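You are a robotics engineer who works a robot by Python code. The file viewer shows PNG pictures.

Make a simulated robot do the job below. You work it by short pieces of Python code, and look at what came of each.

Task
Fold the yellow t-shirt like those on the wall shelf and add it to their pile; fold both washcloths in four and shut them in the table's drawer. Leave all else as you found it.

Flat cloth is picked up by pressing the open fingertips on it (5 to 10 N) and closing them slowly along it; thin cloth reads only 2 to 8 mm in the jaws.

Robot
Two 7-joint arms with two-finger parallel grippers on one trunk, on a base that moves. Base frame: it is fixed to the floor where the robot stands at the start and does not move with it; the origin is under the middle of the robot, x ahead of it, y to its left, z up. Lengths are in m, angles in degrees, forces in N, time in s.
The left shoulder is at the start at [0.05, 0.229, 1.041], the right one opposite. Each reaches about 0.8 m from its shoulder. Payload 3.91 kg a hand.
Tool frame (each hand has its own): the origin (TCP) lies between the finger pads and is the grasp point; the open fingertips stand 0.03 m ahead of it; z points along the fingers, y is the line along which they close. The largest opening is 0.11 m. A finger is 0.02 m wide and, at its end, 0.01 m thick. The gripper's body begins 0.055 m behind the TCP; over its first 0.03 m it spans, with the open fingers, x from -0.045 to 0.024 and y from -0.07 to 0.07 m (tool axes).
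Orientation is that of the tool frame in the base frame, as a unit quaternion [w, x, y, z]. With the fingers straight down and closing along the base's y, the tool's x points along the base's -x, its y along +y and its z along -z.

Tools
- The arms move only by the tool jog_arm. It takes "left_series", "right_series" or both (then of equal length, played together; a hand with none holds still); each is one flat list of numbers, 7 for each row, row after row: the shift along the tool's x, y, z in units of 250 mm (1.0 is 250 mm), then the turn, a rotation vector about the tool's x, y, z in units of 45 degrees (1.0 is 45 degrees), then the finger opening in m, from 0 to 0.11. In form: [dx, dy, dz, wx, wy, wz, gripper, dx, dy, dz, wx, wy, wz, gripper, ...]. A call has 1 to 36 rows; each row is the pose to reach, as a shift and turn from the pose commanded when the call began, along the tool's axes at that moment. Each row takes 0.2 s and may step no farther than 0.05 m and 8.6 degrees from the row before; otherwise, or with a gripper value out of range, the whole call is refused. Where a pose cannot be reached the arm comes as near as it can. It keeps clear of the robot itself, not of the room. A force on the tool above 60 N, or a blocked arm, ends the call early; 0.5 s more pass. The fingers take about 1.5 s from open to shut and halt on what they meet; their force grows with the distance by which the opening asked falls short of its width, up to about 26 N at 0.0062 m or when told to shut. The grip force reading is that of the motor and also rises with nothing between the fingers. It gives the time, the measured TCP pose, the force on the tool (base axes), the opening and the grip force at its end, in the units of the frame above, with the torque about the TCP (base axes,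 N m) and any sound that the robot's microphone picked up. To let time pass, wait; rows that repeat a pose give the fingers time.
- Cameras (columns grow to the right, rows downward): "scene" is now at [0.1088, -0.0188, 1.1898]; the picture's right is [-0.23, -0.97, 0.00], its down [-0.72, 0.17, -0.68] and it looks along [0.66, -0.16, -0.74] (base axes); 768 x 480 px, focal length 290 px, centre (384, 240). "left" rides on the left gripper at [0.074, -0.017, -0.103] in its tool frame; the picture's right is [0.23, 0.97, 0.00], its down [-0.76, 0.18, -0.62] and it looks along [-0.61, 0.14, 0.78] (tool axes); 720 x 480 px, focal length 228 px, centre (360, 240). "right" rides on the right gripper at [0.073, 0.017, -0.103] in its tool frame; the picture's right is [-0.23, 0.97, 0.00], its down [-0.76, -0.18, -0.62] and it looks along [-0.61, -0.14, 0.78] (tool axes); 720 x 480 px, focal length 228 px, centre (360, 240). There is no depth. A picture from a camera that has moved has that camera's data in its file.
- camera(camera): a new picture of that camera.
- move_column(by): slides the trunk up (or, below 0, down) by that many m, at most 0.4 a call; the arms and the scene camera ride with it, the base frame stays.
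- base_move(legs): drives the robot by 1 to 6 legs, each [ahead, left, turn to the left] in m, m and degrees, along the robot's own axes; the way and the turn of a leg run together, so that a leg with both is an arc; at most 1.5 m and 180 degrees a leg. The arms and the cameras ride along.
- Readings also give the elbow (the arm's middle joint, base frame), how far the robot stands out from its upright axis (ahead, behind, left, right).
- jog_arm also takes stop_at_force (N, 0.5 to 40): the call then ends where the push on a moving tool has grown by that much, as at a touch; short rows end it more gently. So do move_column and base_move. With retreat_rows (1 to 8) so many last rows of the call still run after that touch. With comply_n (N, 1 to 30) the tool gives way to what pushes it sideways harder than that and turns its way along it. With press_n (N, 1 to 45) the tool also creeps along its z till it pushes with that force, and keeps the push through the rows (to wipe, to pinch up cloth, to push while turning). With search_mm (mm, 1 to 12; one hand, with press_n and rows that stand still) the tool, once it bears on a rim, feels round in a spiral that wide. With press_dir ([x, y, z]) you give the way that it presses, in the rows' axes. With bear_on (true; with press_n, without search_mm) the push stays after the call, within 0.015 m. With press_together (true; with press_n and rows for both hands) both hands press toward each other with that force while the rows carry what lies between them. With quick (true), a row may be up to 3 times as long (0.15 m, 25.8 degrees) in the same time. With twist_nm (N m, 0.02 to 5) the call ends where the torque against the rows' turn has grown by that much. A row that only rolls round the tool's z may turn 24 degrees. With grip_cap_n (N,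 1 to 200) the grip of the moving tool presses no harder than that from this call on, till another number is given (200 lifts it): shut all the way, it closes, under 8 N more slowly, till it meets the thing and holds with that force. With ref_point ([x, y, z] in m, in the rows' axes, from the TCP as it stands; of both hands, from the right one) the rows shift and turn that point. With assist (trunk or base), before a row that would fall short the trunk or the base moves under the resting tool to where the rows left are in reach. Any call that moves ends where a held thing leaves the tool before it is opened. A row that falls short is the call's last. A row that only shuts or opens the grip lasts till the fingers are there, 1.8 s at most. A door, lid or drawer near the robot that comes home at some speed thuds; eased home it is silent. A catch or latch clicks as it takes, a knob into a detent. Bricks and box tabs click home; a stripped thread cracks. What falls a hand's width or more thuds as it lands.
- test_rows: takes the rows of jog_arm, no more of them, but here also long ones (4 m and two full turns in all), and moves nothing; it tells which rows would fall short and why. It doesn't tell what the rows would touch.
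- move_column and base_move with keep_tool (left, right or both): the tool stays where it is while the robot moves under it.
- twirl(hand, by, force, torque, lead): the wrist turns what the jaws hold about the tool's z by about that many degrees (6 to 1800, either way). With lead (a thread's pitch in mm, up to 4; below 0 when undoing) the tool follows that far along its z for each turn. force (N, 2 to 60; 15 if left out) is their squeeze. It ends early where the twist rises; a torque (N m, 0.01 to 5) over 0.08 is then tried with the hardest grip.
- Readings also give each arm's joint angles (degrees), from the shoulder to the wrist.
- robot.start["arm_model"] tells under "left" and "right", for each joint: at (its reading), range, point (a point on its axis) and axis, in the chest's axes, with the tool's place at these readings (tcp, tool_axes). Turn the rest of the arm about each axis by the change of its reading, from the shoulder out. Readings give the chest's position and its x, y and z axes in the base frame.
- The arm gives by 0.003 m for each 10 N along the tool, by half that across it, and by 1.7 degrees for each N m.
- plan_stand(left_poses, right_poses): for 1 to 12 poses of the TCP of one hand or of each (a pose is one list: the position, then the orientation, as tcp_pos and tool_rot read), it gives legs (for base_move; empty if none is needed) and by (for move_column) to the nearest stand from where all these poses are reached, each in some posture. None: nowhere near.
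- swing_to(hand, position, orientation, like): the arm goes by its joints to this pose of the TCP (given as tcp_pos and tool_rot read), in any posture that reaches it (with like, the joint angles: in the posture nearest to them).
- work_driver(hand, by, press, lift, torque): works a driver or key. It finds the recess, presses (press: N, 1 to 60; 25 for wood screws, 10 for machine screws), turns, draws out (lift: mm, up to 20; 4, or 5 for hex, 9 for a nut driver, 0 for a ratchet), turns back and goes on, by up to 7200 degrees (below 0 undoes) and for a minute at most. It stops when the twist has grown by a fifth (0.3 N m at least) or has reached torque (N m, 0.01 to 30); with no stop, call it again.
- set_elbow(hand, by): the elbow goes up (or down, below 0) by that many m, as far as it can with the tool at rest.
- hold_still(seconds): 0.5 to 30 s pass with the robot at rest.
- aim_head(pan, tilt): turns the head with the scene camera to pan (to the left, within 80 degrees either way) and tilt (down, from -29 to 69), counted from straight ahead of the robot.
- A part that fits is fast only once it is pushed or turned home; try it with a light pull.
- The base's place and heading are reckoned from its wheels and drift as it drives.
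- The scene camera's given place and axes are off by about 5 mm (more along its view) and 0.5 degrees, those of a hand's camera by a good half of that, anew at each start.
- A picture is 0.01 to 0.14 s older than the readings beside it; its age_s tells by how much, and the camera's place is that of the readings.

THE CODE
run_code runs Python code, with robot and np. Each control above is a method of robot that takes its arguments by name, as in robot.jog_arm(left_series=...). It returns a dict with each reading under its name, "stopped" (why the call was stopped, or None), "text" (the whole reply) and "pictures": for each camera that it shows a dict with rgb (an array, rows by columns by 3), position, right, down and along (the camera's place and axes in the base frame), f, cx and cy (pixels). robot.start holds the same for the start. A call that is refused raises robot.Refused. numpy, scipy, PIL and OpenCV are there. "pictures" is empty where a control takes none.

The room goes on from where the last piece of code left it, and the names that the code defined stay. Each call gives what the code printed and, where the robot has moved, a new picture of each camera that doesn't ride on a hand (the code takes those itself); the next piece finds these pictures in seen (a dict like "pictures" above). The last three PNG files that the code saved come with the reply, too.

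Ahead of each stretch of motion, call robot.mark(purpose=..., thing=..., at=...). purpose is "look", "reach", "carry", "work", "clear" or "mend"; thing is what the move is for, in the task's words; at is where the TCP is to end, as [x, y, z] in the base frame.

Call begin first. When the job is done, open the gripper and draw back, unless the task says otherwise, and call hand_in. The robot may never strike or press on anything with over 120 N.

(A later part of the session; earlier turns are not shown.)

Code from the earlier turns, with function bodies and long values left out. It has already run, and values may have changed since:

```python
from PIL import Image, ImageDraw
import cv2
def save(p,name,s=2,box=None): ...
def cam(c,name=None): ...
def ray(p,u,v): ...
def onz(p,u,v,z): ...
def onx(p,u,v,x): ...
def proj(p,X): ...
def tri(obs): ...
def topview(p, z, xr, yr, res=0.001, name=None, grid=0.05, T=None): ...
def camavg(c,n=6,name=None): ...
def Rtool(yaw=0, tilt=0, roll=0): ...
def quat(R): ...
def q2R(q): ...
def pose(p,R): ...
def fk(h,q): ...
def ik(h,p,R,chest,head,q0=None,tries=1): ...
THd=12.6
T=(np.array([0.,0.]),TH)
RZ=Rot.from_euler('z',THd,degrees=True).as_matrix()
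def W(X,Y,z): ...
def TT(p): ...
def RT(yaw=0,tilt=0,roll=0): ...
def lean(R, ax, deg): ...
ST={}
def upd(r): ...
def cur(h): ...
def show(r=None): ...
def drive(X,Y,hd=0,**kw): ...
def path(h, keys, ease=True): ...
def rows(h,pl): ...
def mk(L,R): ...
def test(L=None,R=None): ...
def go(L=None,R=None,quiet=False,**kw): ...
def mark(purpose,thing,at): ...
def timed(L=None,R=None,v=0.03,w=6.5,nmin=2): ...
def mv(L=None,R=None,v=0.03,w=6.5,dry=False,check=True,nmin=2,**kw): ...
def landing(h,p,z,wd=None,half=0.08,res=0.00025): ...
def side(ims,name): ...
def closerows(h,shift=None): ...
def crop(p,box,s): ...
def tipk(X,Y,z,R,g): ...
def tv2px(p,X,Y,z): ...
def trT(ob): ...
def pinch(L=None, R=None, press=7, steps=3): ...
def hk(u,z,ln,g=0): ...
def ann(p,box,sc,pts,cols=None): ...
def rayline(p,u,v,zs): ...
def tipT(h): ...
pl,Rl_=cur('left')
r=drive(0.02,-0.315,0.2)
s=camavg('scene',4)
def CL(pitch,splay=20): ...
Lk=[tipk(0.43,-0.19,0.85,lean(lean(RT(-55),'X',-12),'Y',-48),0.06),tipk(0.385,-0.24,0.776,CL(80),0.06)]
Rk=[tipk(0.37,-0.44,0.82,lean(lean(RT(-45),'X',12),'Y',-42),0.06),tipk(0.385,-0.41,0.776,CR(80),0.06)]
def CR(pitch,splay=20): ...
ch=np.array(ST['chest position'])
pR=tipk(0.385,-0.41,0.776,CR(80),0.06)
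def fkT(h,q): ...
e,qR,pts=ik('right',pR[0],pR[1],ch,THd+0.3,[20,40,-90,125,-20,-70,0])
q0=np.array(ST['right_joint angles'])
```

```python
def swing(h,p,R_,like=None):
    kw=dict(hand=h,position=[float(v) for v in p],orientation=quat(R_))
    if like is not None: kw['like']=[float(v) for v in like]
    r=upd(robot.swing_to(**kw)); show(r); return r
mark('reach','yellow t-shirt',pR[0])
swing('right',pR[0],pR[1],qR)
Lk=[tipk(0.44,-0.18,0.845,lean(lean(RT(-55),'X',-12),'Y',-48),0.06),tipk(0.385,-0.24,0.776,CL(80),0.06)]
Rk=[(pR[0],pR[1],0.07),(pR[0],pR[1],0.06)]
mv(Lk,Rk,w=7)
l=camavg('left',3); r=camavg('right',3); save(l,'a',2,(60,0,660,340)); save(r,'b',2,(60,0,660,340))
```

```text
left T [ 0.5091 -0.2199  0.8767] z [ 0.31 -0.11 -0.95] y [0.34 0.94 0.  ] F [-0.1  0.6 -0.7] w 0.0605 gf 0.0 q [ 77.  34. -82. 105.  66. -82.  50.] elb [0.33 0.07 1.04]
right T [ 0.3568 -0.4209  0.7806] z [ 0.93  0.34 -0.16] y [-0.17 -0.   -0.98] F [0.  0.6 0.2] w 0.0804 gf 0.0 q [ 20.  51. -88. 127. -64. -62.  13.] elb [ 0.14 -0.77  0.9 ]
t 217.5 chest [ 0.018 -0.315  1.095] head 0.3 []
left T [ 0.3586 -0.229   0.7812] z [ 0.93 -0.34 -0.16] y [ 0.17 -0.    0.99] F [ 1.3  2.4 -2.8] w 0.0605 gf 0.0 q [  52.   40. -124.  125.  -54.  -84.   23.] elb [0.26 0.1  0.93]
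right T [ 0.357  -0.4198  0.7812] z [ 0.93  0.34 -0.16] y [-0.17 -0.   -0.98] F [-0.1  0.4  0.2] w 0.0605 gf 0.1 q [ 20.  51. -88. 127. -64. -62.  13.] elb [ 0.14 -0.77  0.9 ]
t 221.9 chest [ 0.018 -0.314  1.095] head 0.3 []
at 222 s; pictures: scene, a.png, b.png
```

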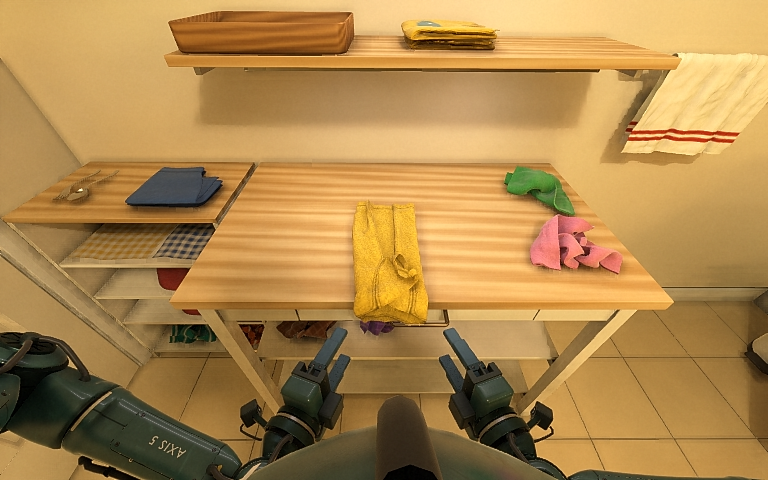

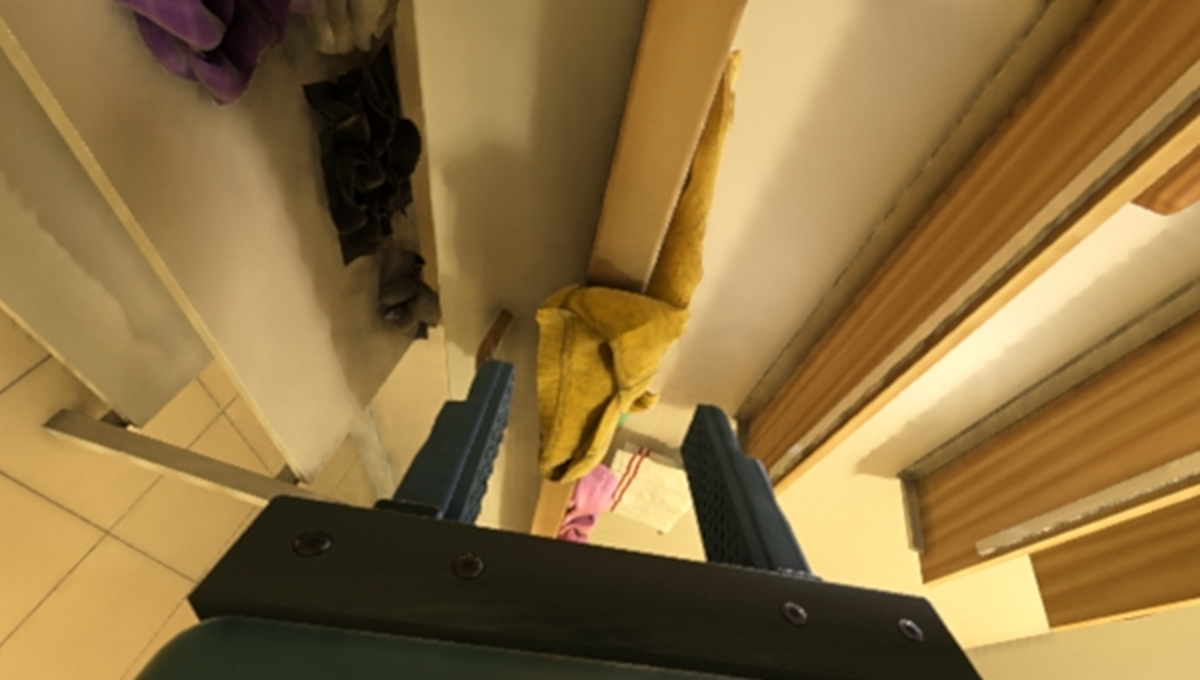

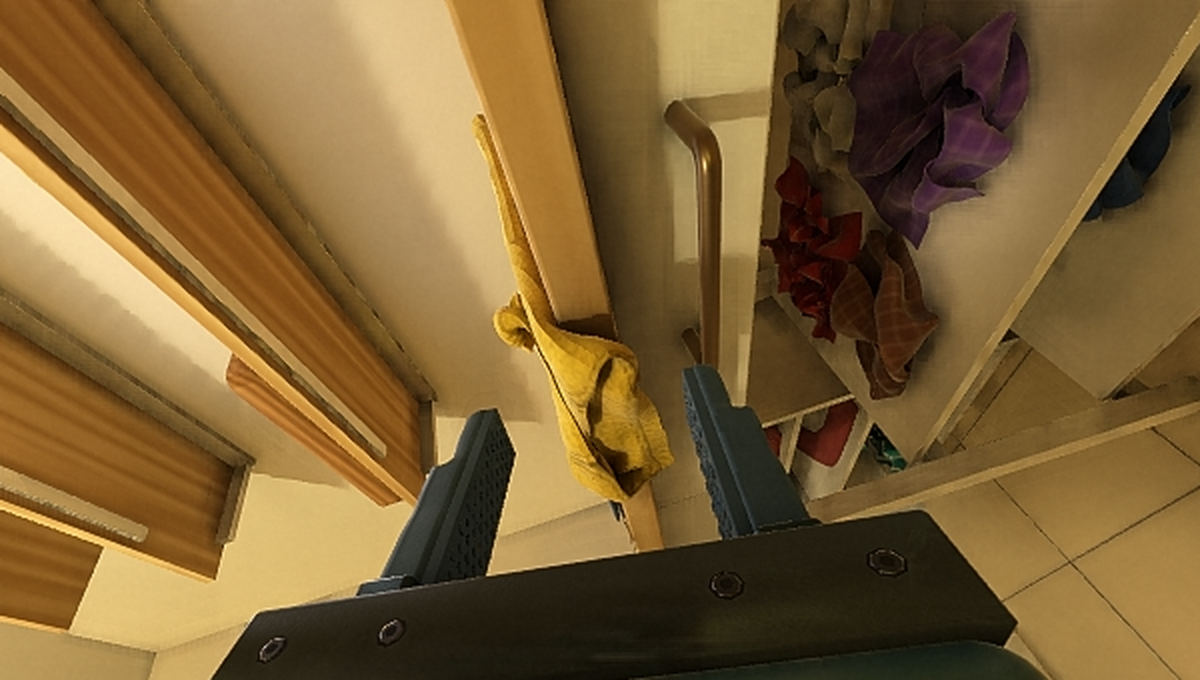

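```python
print('left low',trT([(l,328.5,156),(r,396,230)]))
print('right low',trT([(l,337.5,239),(r,376,176)]))
print('left shoulder top',trT([(l,403,158),(r,347,232)]))
def sideview(p,Y,xr,zr,res=0.0003):
    xs=np.arange(xr[0],xr[1],res); zs=np.arange(zr[1],zr[0],-res); Zg,Xg=np.meshgrid(zs,xs,indexing='ij')
    P=np.stack([Xg,np.full_like(Xg,Y),Zg],-1)@RZ.T; d=P-np.array(p['position']); zz=d@p['along']
    u=p['cx']+p['f']*(d@p['right'])/zz; v=p['cy']+p['f']*(d@p['down'])/zz
    im=Image.fromarray(cv2.remap(p['rgb'],(u-.5).astype(np.float32),(v-.5).astype(np.float32),cv2.INTER_CUBIC)); dr=ImageDraw.Draw(im,'RGBA')
    for x in np.arange(np.ceil(xr[0]/.02)*.02,xr[1],.02): dr.line([((x-xr[0])/res,0),((x-xr[0])/res,im.height)],fill=(0,0,255,70)); dr.text(((x-xr[0])/res+2,2),'%.2f'%x,fill=(0,0,200,255))
    for z in np.arange(np.ceil(zr[0]/.02)*.02,zr[1],.02): dr.line([(0,(zr[1]-z)/res),(im.width,(zr[1]-z)/res)],fill=(0,0,255,70)); dr.text((2,(zr[1]-z)/res-11),'%.2f'%z,fill=(0,0,200,255))
    return im
side([sideview(l,-0.255,(0.36,0.56),(0.68,0.84)),sideview(r,-0.392,(0.36,0.56),(0.68,0.84))],'a')
s=camavg('scene',4); topview(s,0.765,(0.36,0.56),(-0.46,-0.2),0.0003,'b',0.02,T)
```

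```text
left low (array([ 0.4493, -0.2623,  0.7382]), [array([2.8, 0.6]), array([ 1.8, -0.2])])
right low (array([ 0.4392, -0.3772,  0.7583]), [array([-3.4, -0.7]), array([-4.7,  1.3])])
left shoulder top (array([ 0.4762, -0.2585,  0.8035]), [array([2.4, 1.1]), array([ 1.6, -0.7])])
at 222 s; pictures: a.png, b.png
```

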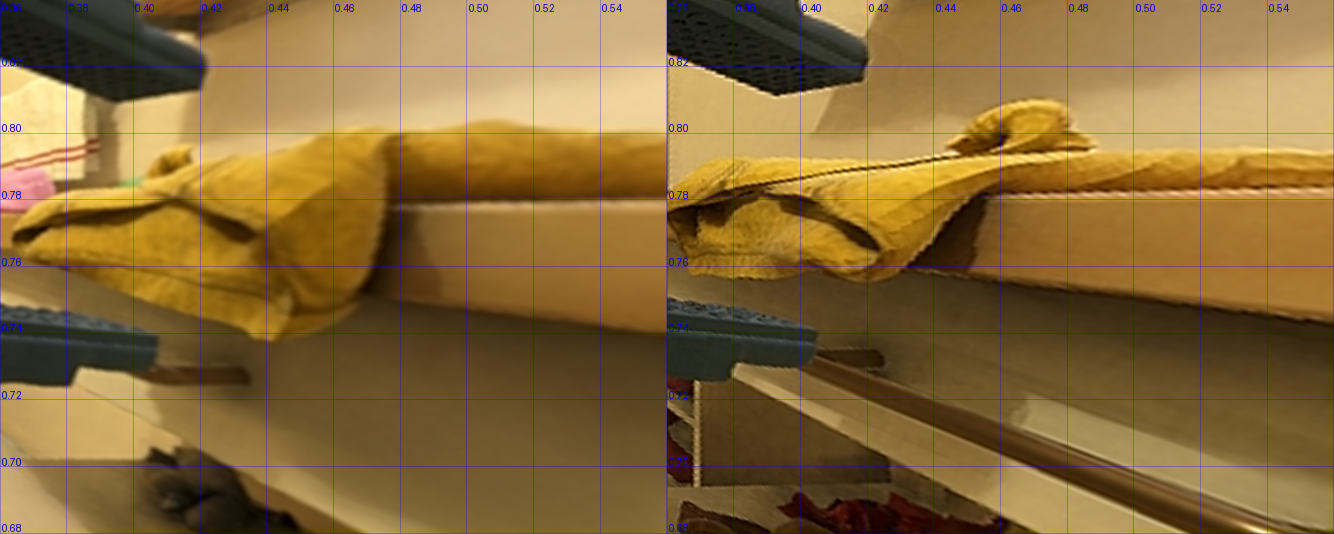

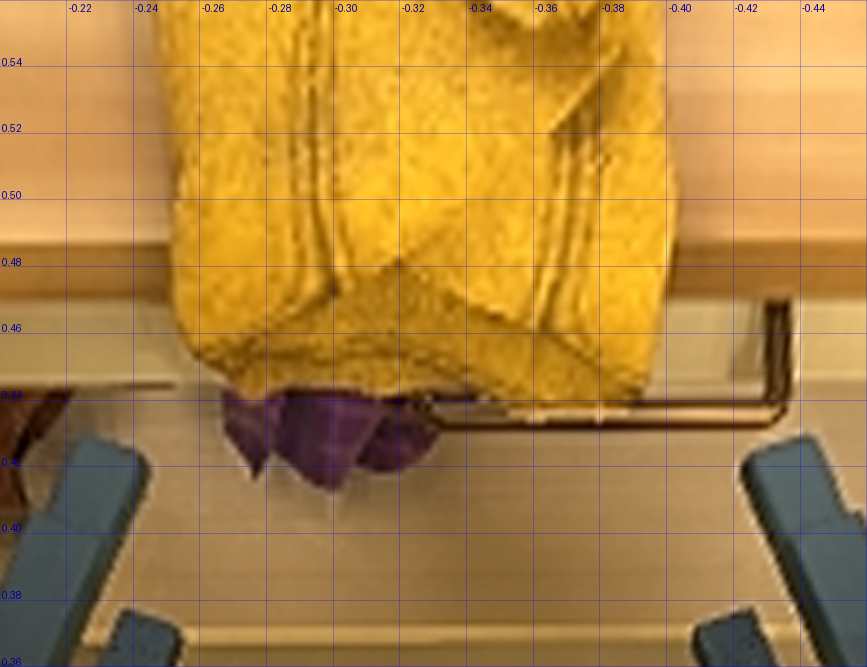

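```python
Lk=[tipk(0.42,-0.256,0.769,CL(80),0.078),tipk(0.458,-0.270,0.766,CL(80),0.078),tipk(0.460,-0.270,0.778,CL(80),0.04),tipk(0.463,-0.270,0.788,CL(80),0.014),tipk(0.463,-0.270,0.789,CL(80),0.0)]
Rk=[tipk(0.42,-0.392,0.773,CR(80),0.07),tipk(0.456,-0.379,0.772,CR(80),0.07),tipk(0.458,-0.379,0.780,CR(80),0.04),tipk(0.461,-0.379,0.788,CR(80),0.014),tipk(0.461,-0.379,0.789,CR(80),0.0)]
mark('reach','yellow t-shirt',Rk[-1][0])
mv(Lk,Rk,v=[0.015,0.012,0.006,0.006,0.006],nmin=3)
l=camavg('left',3); r=camavg('right',3); side([crop(l,(200,20,560,300),2.2),crop(r,(180,20,540,300),2.2)],'a')
s=camavg('scene',4); topview(s,0.785,(0.36,0.86),(-0.50,-0.14),0.0005,'b',0.02,T)
```

```text
left T [ 0.4351 -0.2593  0.7934] z [ 0.92 -0.34 -0.17] y [0.18 0.   0.98] F [ 0.8  2.4 -2.6] w 0.0034 gf 26.1 q [  59.   35. -116.  118.  -42.  -76.   24.] elb [0.29 0.08 0.95]
right T [ 0.4332 -0.3894  0.7942] z [ 0.93  0.34 -0.16] y [-0.17 -0.   -0.99] F [0.  0.5 0.1] w 0.0043 gf 26.3 q [ 29.  43. -83. 120. -50. -58.   8.] elb [ 0.19 -0.74  0.89]
t 226.2 chest [ 0.018 -0.315  1.094] head 0.3 []
at 226 s; pictures: scene, a.png, b.png
```

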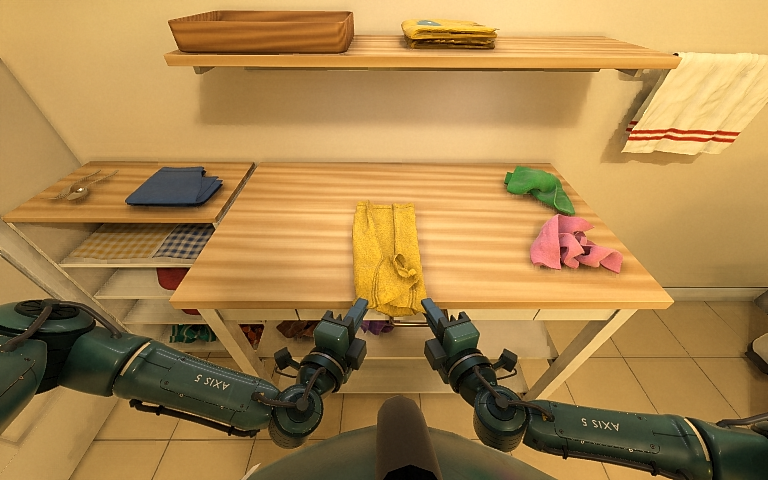

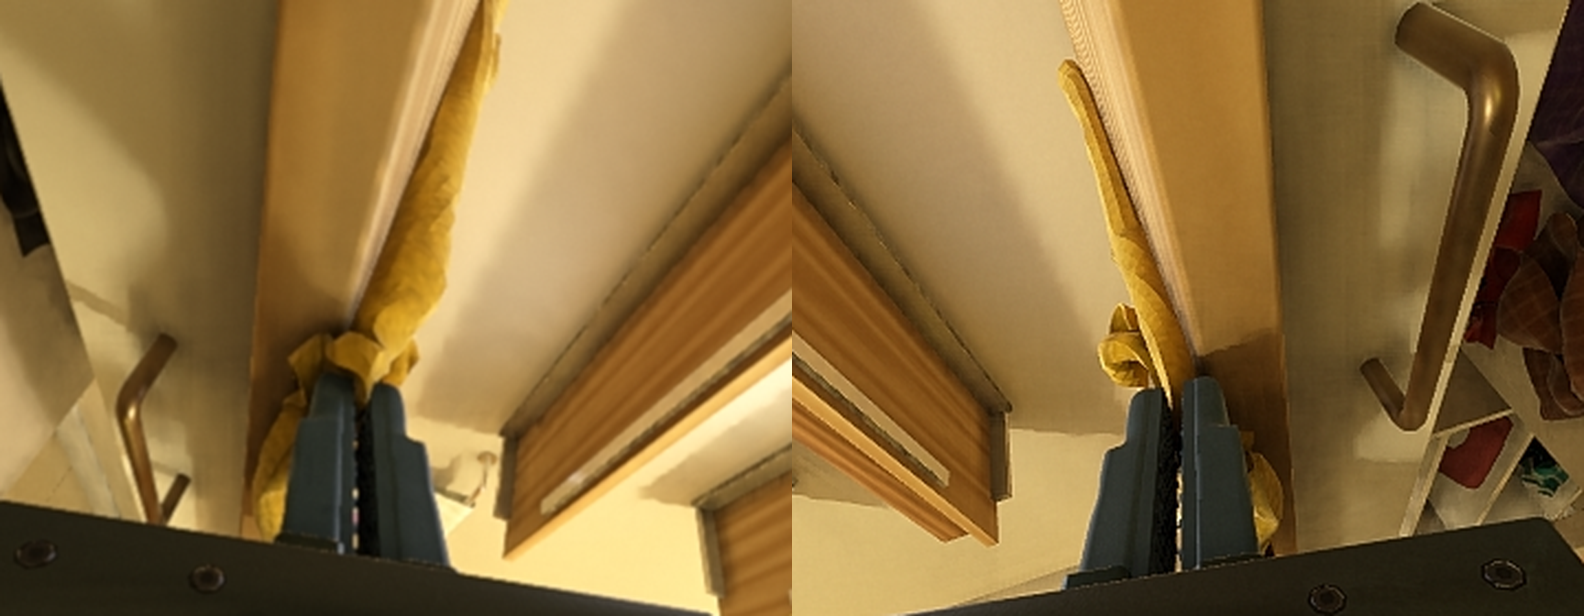

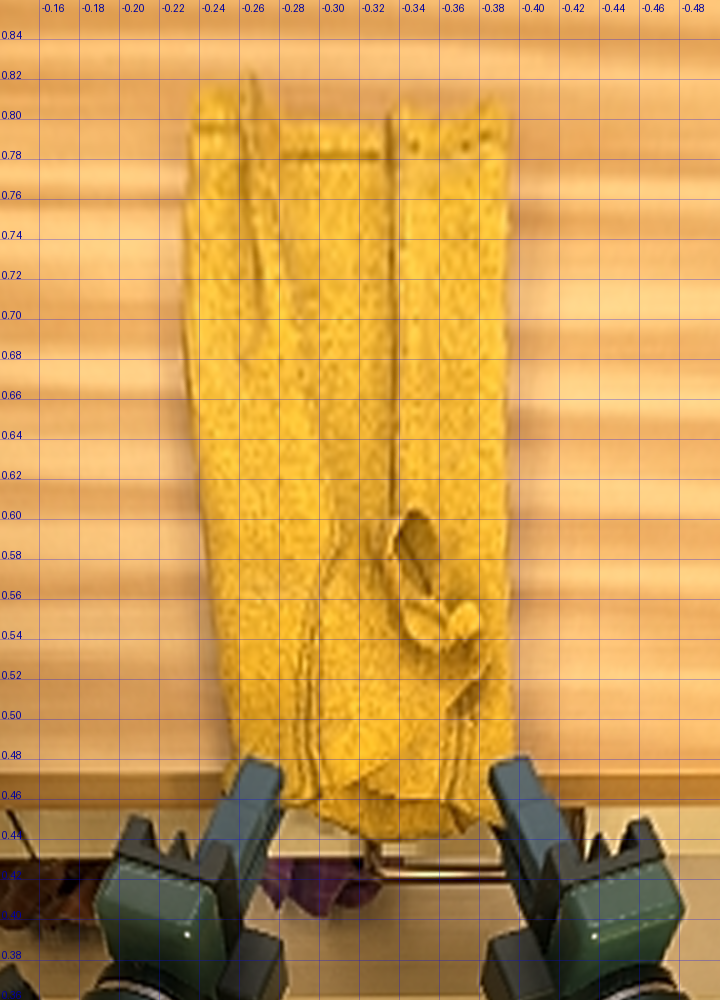

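```python
Lk=[tipk(0.482,-0.267,0.822,CL(70),0),tipk(0.535,-0.262,0.878,CL(50),0),tipk(0.598,-0.258,0.918,CL(28),0)]
Rk=[tipk(0.480,-0.380,0.822,CR(70),0),tipk(0.533,-0.378,0.878,CR(50),0),tipk(0.596,-0.376,0.918,CR(28),0)]
mark('work','yellow t-shirt',W(0.745,-0.385,0.83))
mv(Lk,Rk,v=0.02)
r=drive(0.17,-0.315,0.3,keep_tool='both'); show(r)
l=camavg('left',2); r=camavg('right',2); side([crop(l,(100,0,620,330),1.5),crop(r,(100,0,620,330),1.5)],'a')
s=camavg('scene',3); save(s,'b',4,(280,190,510,400))
```

```text
left T [ 0.5852 -0.2479  0.9438] z [ 0.44 -0.34 -0.83] y [0.88 0.   0.47] F [-0.2  0.6 -2. ] w 0.0034 gf 26.3 q [  99.   32. -102.   94.   82.  -52.  -29.] elb [0.33 0.07 1.13]
right T [ 0.5842 -0.3872  0.9423] z [ 0.44  0.34 -0.83] y [-0.88  0.01 -0.47] F [ 0.   0.5 -0.2] w 0.0043 gf 26.4 q [ 74.  32. -68.  95.  65. -73. -35.] elb [ 0.33 -0.69  1.03]
t 229.8 chest [ 0.018 -0.315  1.094] head 0.3 []
left T [ 0.5874 -0.248   0.9434] z [ 0.44 -0.35 -0.83] y [0.88 0.   0.47] F [ 0.5  0.4 -1.3] w 0.0034 gf 26.4 q [ 102.   43. -102.  129.   67.  -60.   -1.] elb [0.46 0.11 1.14]
right T [ 0.5865 -0.3871  0.9425] z [ 0.44  0.35 -0.83] y [-0.89  0.   -0.46] F [0.1 0.3 0.1] w 0.0043 gf 26.0 q [ 71.  43. -68. 130.  61. -81. -12.] elb [ 0.45 -0.74  1.02]
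t 233.7 chest [ 0.173 -0.314  1.094] head 0.2 []
at 234 s; pictures: scene, a.png, b.png
```

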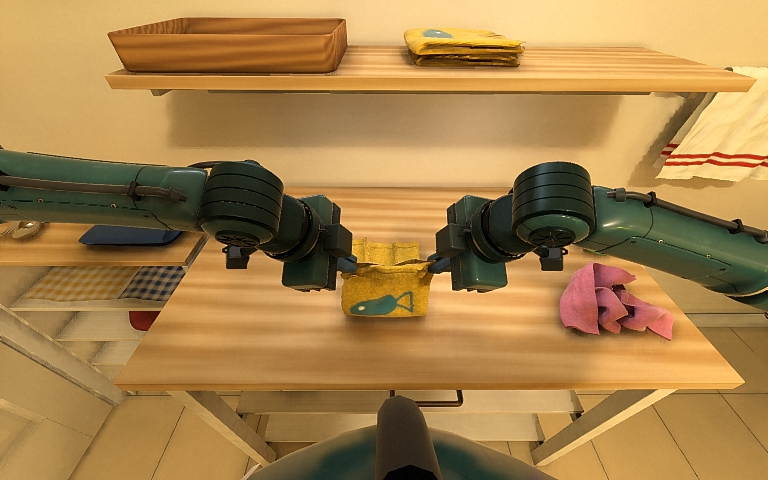

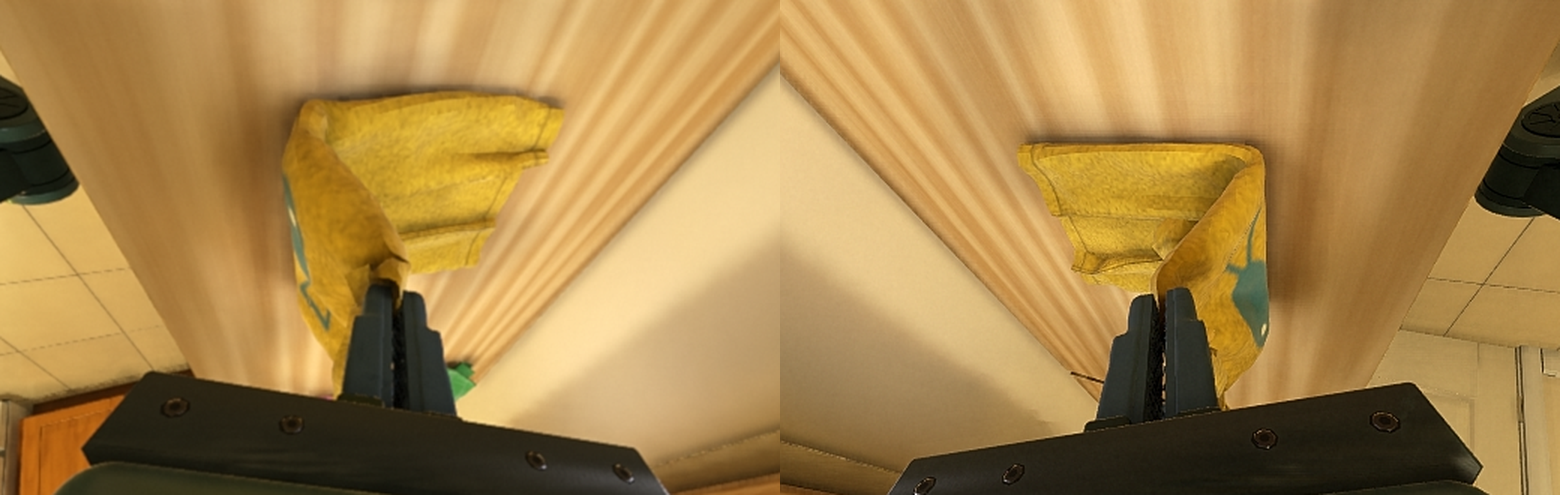

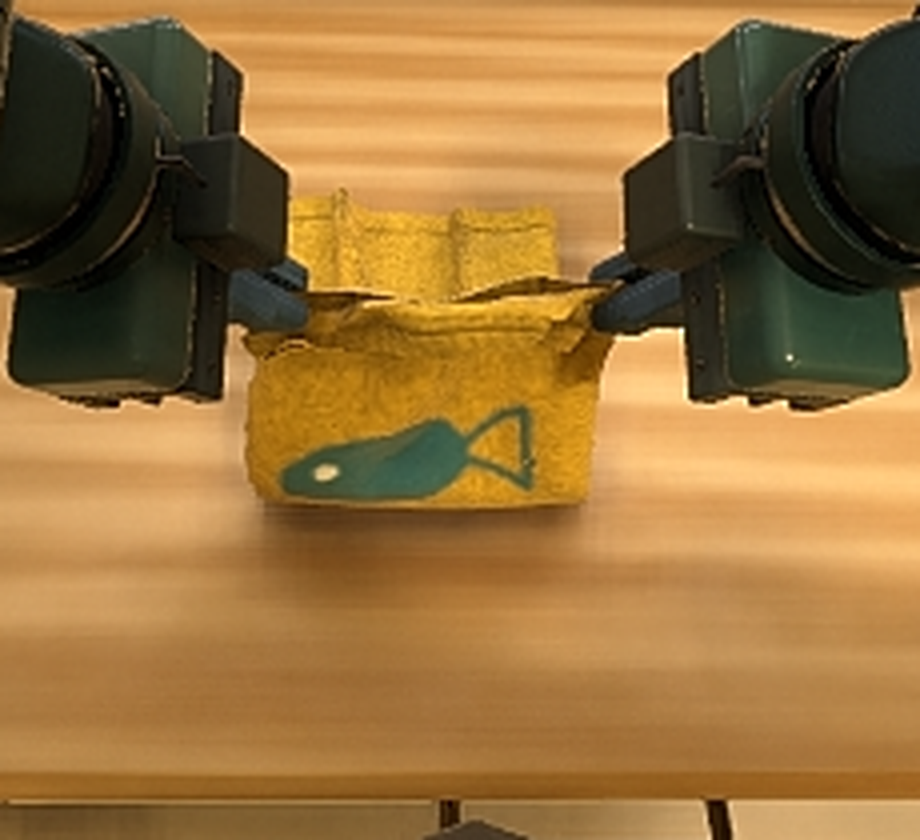

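```python
hemL=TT(onz(l,100+560/1.5,107/1.5,0.785)); hemR=TT(onz(r,100+(1020-780)/1.5,147/1.5,0.785)); print(hemL,hemR,TT(onz(s,280+400/4,190+213/4,0.783)))
yc=(hemL[1]+hemR[1])/2; xe=min(hemL[0],hemR[0])-0.040; print(yc,xe)
Lk=[tipk(0.665,yc+0.058,0.892,CL(12),0),tipk(xe-0.025,yc+0.059,0.842,CL(-2),0),tipk(xe,yc+0.059,0.808,CL(-8),0)]
Rk=[tipk(0.663,yc-0.060,0.892,CR(12),0),tipk(xe-0.027,yc-0.059,0.842,CR(-2),0),tipk(xe-0.002,yc-0.059,0.808,CR(-8),0)]
mv(Lk,Rk,v=0.022)
l=camavg('left',2); r=camavg('right',2); side([crop(l,(100,0,620,330),1.5),crop(r,(100,0,620,330),1.5)],'a')
s=camavg('scene',4); topview(s,0.795,(0.52,0.88),(-0.48,-0.14),0.0004,'b',0.02,T)
```

```text
[ 0.7978 -0.237   0.785 ] [ 0.7958 -0.3679  0.785 ] [ 0.7991 -0.3023  0.783 ]
-0.30243904230310054 0.755815547005845
left T [ 0.7584 -0.233   0.8362] z [-0.13 -0.35 -0.93] y [ 0.99  0.01 -0.14] F [-0.4 -0.7 -0.7] w 0.0034 gf 26.5 q [ 85.  15. -97.  49. 113. -76. -59.] elb [ 0.53 -0.02  1.06]
right T [ 0.7571 -0.3712  0.836 ] z [-0.13  0.34 -0.93] y [-0.99 -0.    0.14] F [-0.  -0.1  0.1] w 0.0043 gf 25.9 q [ 73.  11. -68.  48.  87. -87. -56.] elb [ 0.52 -0.58  1.01]
t 237.3 chest [ 0.173 -0.314  1.094] head 0.2 []
at 238 s; pictures: scene, a.png, b.png
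```

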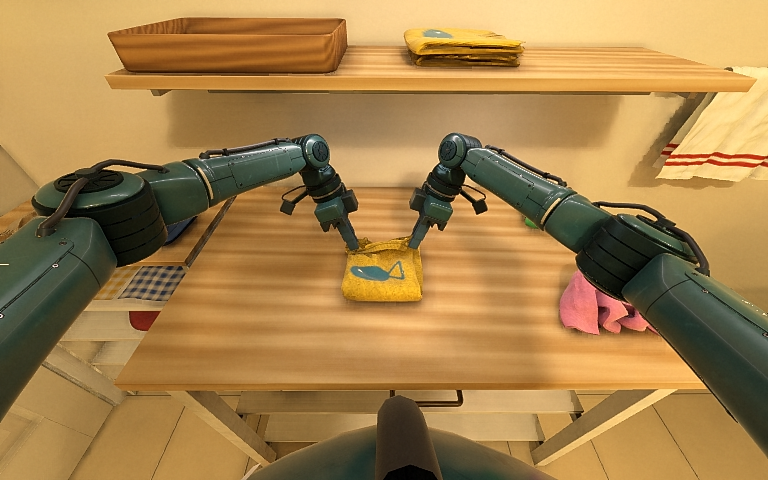

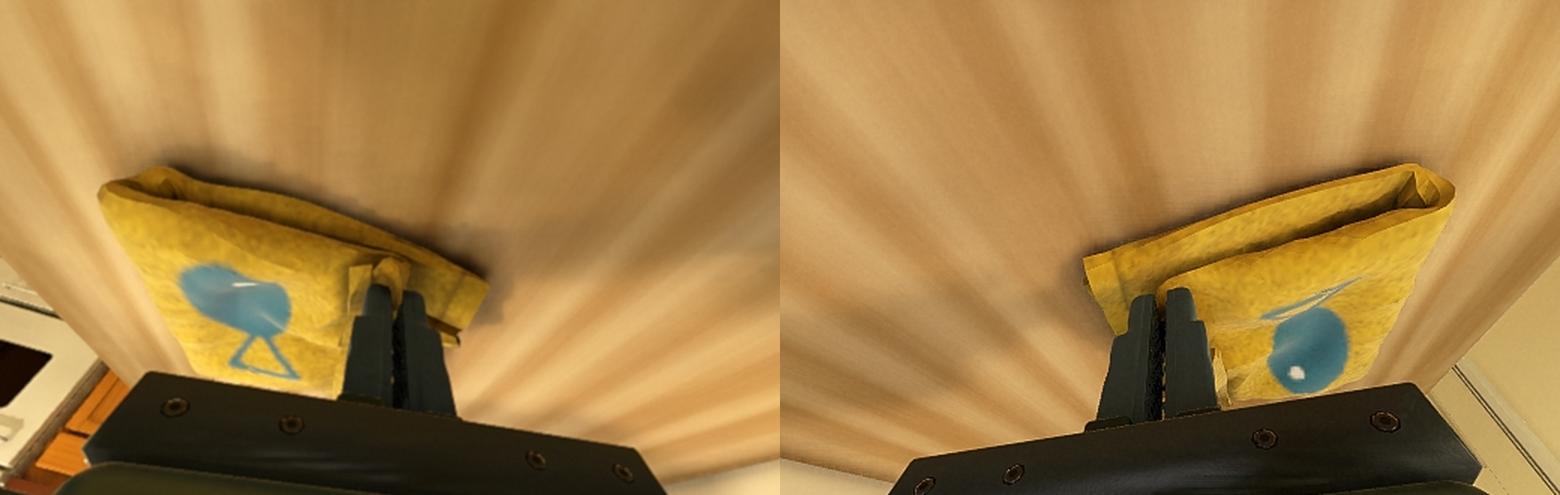

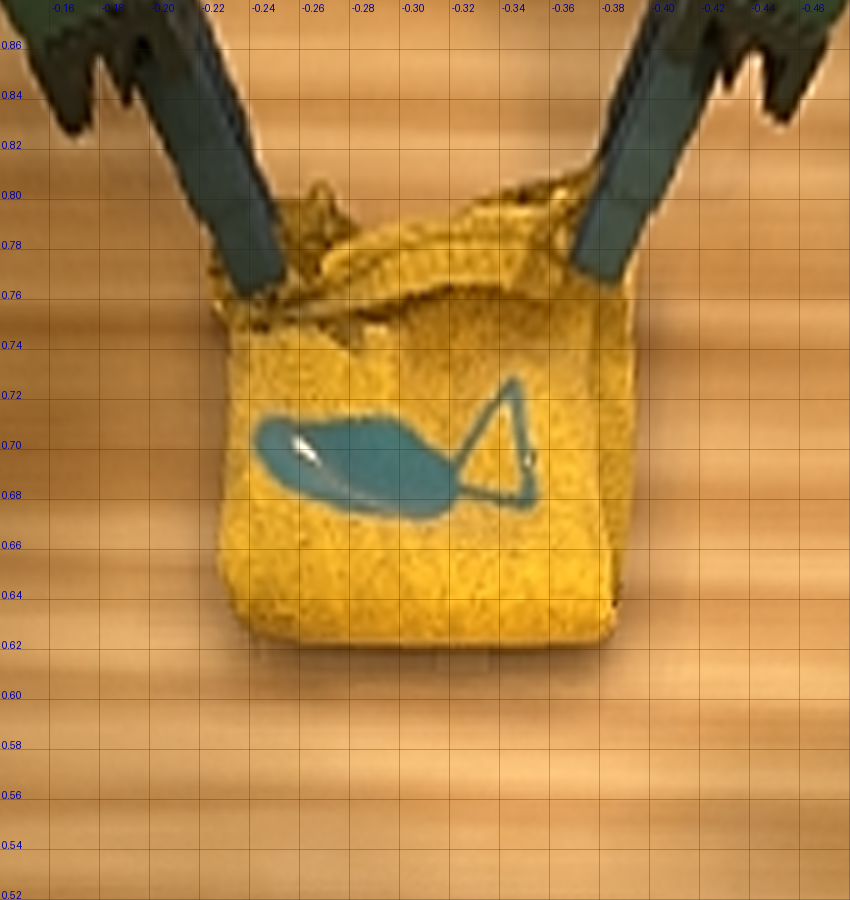

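```python
Lk=[tipk(xe+0.002,yc+0.058,0.807,CL(-4),0.018),tipk(xe+0.02,yc+0.052,0.803,CL(4),0.02),tipk(xe+0.058,yc+0.05,0.803,CL(10),0.02),tipk(xe+0.06,yc+0.085,0.84,CL(16),0.03)]
Rk=[tipk(xe,yc-0.058,0.807,CR(-4),0.018),tipk(xe+0.018,yc-0.052,0.803,CR(4),0.02),tipk(xe+0.056,yc-0.05,0.803,CR(10),0.02),tipk(xe+0.06,yc-0.085,0.84,CR(16),0.03)]
mark('clear','yellow t-shirt',Rk[-1][0])
mv(Lk,Rk,v=[0.01,0.012,0.012,0.018],nmin=3)
l=camavg('left',2); r=camavg('right',2); side([crop(l,(100,0,620,330),1.5),crop(r,(100,0,620,330),1.5)],'a')
s=camavg('scene',4); topview(s,0.795,(0.52,0.88),(-0.48,-0.14),0.0004,'b',0.02,T)
```

```text
left T [ 0.8087 -0.2075  0.8669] z [ 0.26 -0.34 -0.91] y [ 0.96 -0.01  0.27] F [-0.2  0.8 -1.3] w 0.0298 gf 0.1 q [ 88.  24. -98.  62. 101. -57. -58.] elb [0.51 0.02 1.08]
right T [ 0.808  -0.3978  0.8672] z [ 0.26  0.34 -0.9 ] y [-0.96  0.   -0.28] F [0.1 0.2 0. ] w 0.03 gf 0.1 q [ 74.  20. -70.  62.  77. -71. -56.] elb [ 0.51 -0.63  1.02]
t 240.6 chest [ 0.173 -0.314  1.094] head 0.2 []
at 241 s; pictures: scene, a.png, b.png
```

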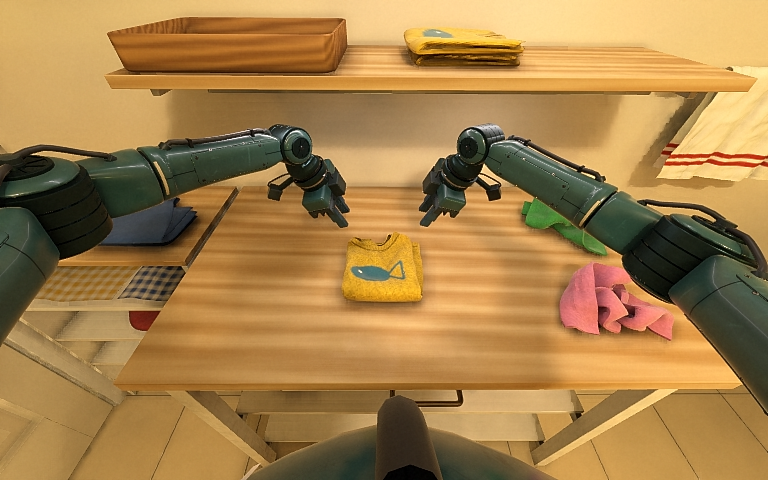

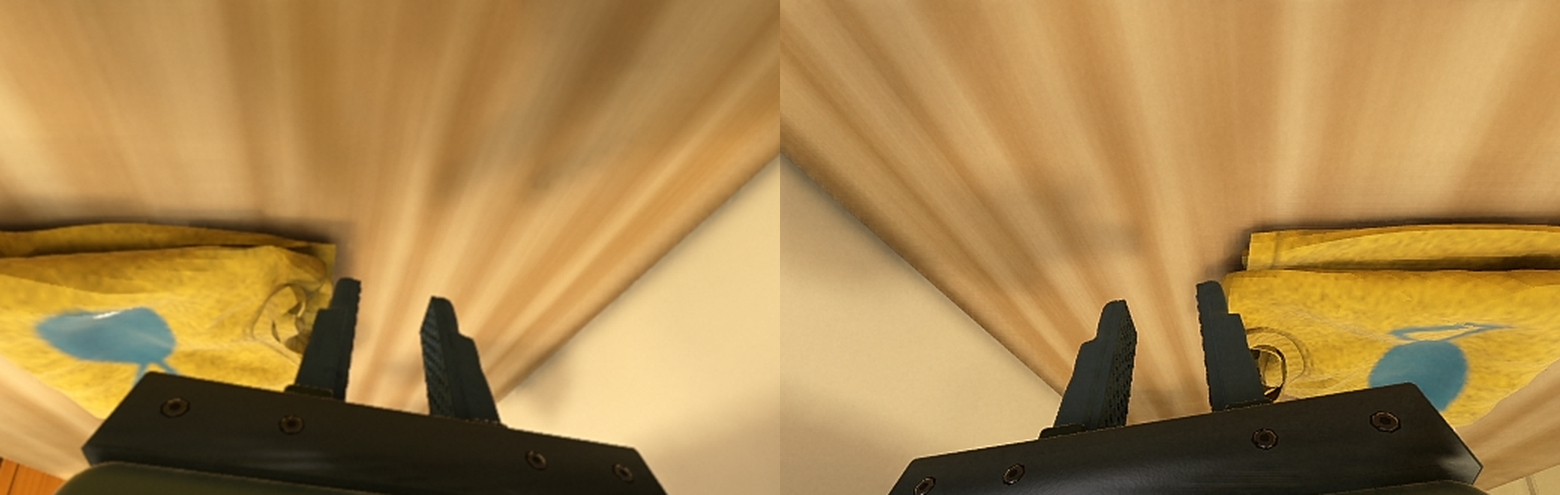

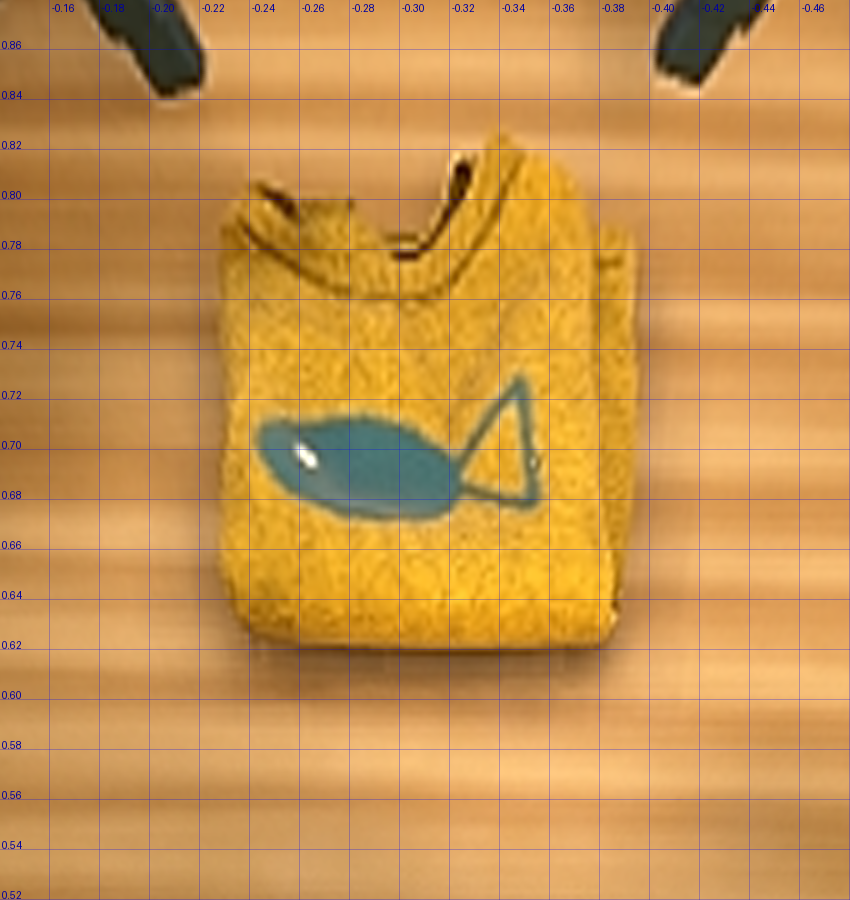

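```python
import inspect
p=camavg('scene',3)
save(p,'s.png',2)
```

```text
at 241 s; pictures: s.png.png
```

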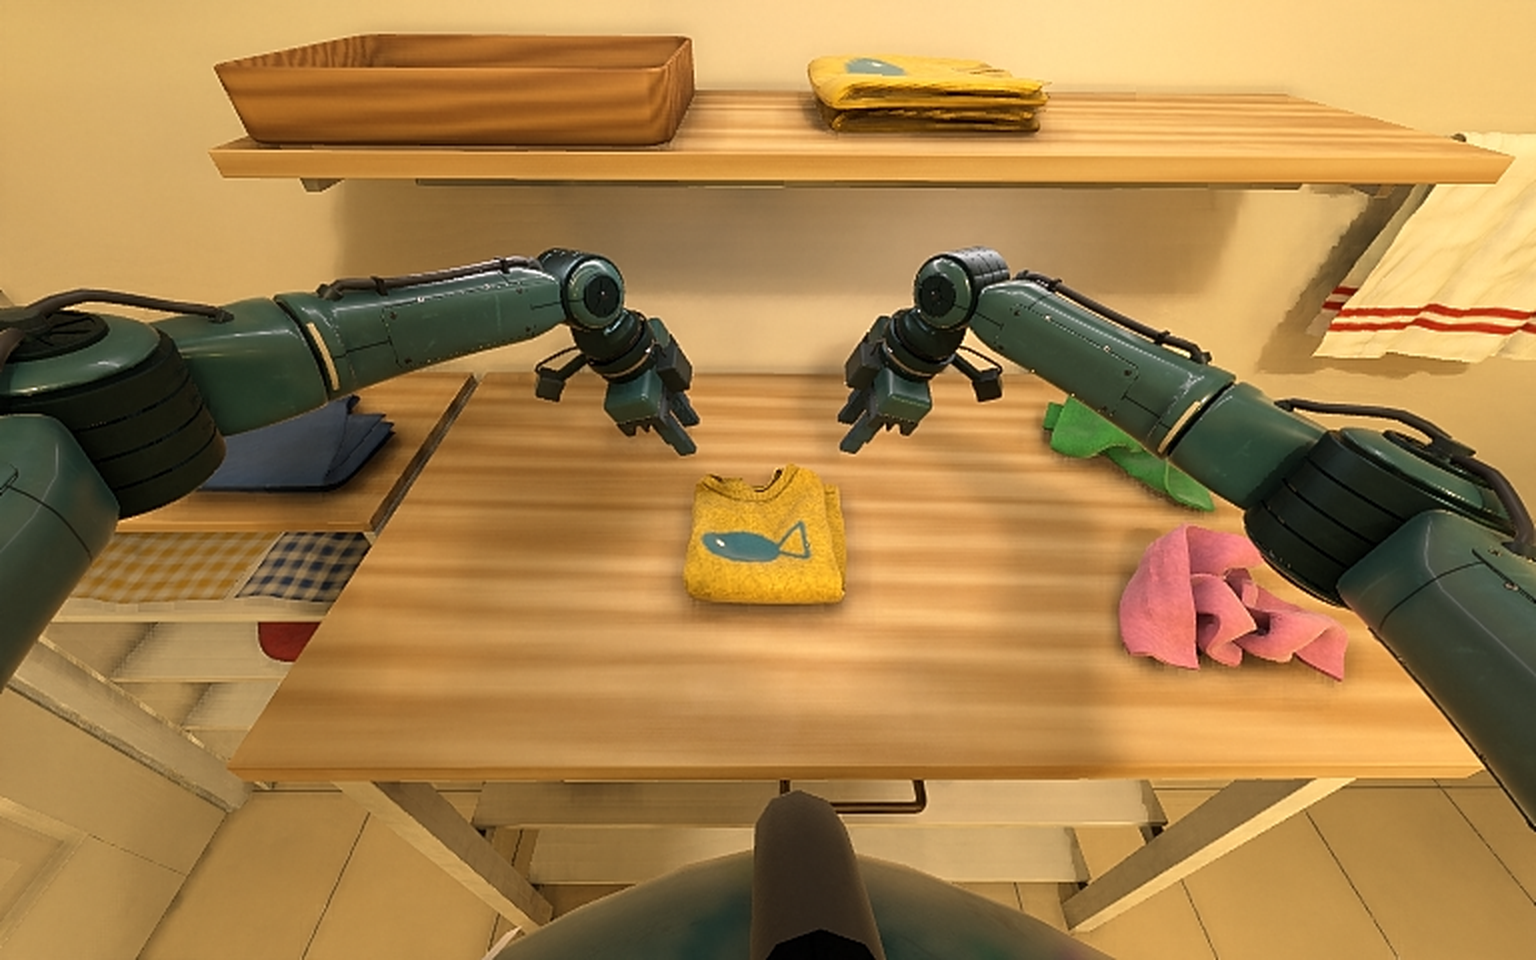

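```python
topview(p,0.797,(0.55,0.9),(-0.48,-0.13),0.0005,'tv',0.05,T)
show()
```

```text
left T [ 0.8087 -0.2075  0.8669] z [ 0.26 -0.34 -0.91] y [ 0.96 -0.01  0.27] F [-0.2  0.8 -1.3] w 0.0298 gf 0.1 q [ 88.  24. -98.  62. 101. -57. -58.] elb [0.51 0.02 1.08]
right T [ 0.808  -0.3978  0.8672] z [ 0.26  0.34 -0.9 ] y [-0.96  0.   -0.28] F [0.1 0.2 0. ] w 0.03 gf 0.1 q [ 74.  20. -70.  62.  77. -71. -56.] elb [ 0.51 -0.63  1.02]
t 240.6 chest [ 0.173 -0.314  1.094] head 0.2 []
at 241 s; pictures: tv.png
```

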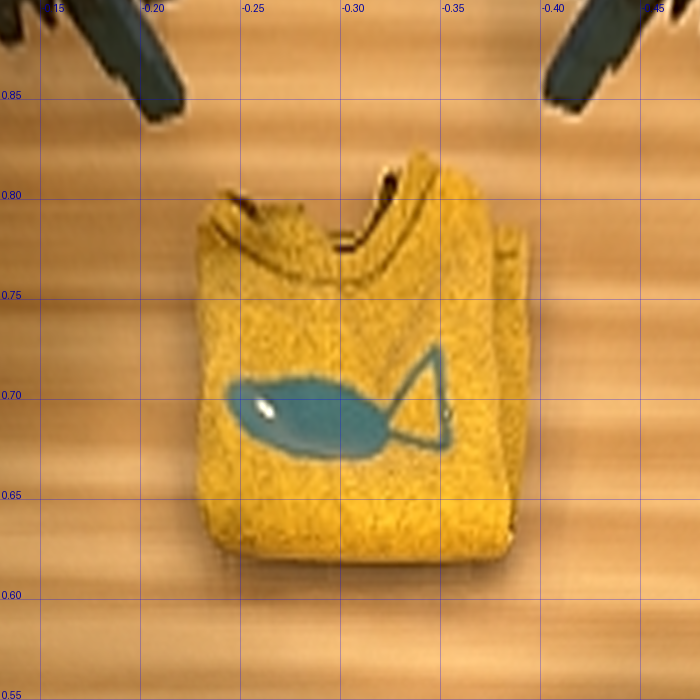

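```python
mark('reach','yellow t-shirt',W(0.695,-0.305,0.82))
r=mv([(W(0.70,-0.15,0.885),CL(30),0.05),(W(0.62,-0.11,0.90),CL(42),0.075)],
     [(W(0.725,-0.33,0.868),lean(lean(RT(90),'X',5),'Y',-4),0.07),(W(0.695,-0.305,0.836),RT(90),0.07)],v=0.025)
r=go(None,[(3,W(0.695,-0.305,0.826),RT(90),0.07),(4,None,None,0.07)],press_n=4)
save(cam('scene'),'s',2)
```

```text
left T [ 0.6208 -0.1103  0.9   ] z [ 0.63 -0.34 -0.7 ] y [0.75 0.   0.67] F [ 0.6  1.4 -2.1] w 0.0751 gf 0.1 q [  92.   71. -106.  131.   47.  -44.  -19.] elb [0.34 0.2  1.09]
right T [ 0.6954 -0.3052  0.8359] z [ 0.  0. -1.] y [-1. -0. -0.] F [0.  0.  0.2] w 0.0698 gf 0.1 q [ 76.   6. -80.  66.  73. -92. -31.] elb [ 0.52 -0.55  1.02]
t 242.9 chest [ 0.173 -0.314  1.094] head 0.2 []
left T [ 0.6205 -0.1102  0.9002] z [ 0.63 -0.34 -0.7 ] y [ 0.75 -0.    0.67] F [ 0.5  1.5 -2.1] w 0.0751 gf 0.1 q [  92.   71. -106.  131.   48.  -44.  -19.] elb [0.34 0.2  1.09]
right T [ 0.6941 -0.3046  0.818 ] z [ 0. -0. -1.] y [-1. -0. -0.] F [0.  0.2 2. ] w 0.0698 gf 0.2 q [ 74.   5. -80.  66.  72. -91. -31.] elb [ 0.52 -0.55  1.01]
t 244.7 chest [ 0.173 -0.314  1.094] head 0.2 []
at 245 s; pictures: scene, s.png
```

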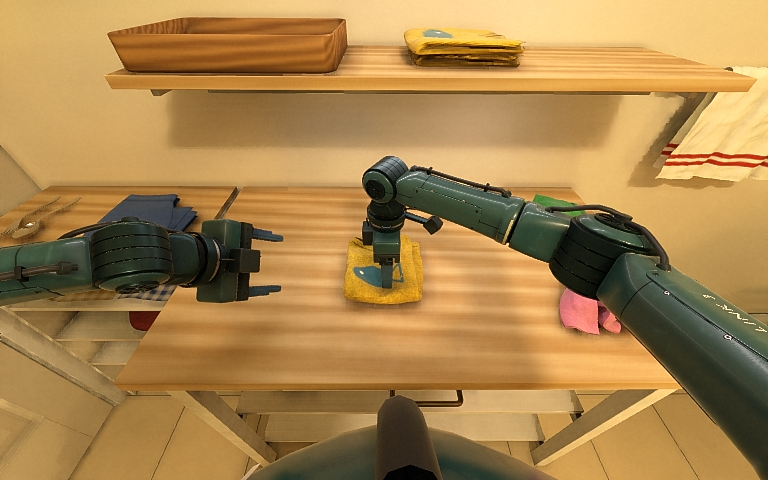

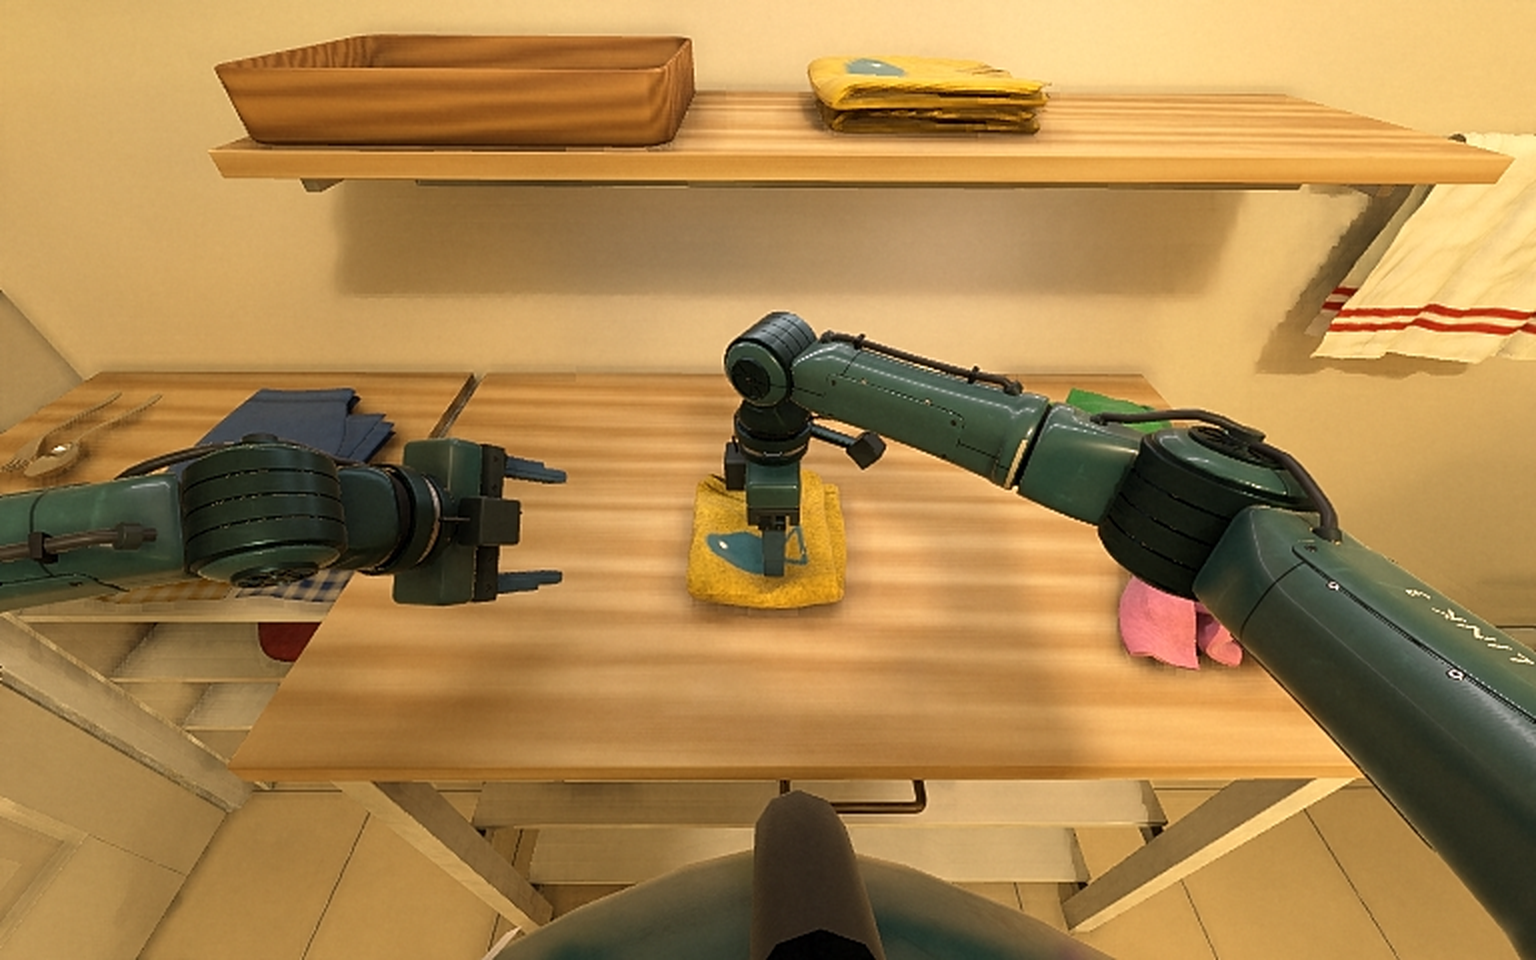

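```python
z=TT(cur('right')[0])[2]
mark('work','yellow t-shirt',W(0.515,-0.44,z))
r=go(None,[(10,W(0.62,-0.365,z),RT(45),0.07)],press_n=3.5)
save(cam('scene'),'s',2); save(cam('right'),'r',1.5)
```

```text
left T [ 0.6204 -0.1101  0.9002] z [ 0.63 -0.34 -0.7 ] y [ 0.75 -0.    0.67] F [ 0.5  1.5 -2.2] w 0.0751 gf 0.0 q [  92.   71. -106.  131.   48.  -44.  -19.] elb [0.34 0.2  1.09]
right T [ 0.6203 -0.3645  0.8175] z [ 0.  0. -1.] y [-0.71  0.71 -0.  ] F [1.2 0.8 3.7] w 0.0698 gf 0.0 q [ 66.  22. -75.  95.  68. -97.  24.] elb [ 0.5  -0.64  0.98]
t 247.1 chest [ 0.173 -0.314  1.094] head 0.2 []
at 248 s; pictures: scene, s.png, r.png
```

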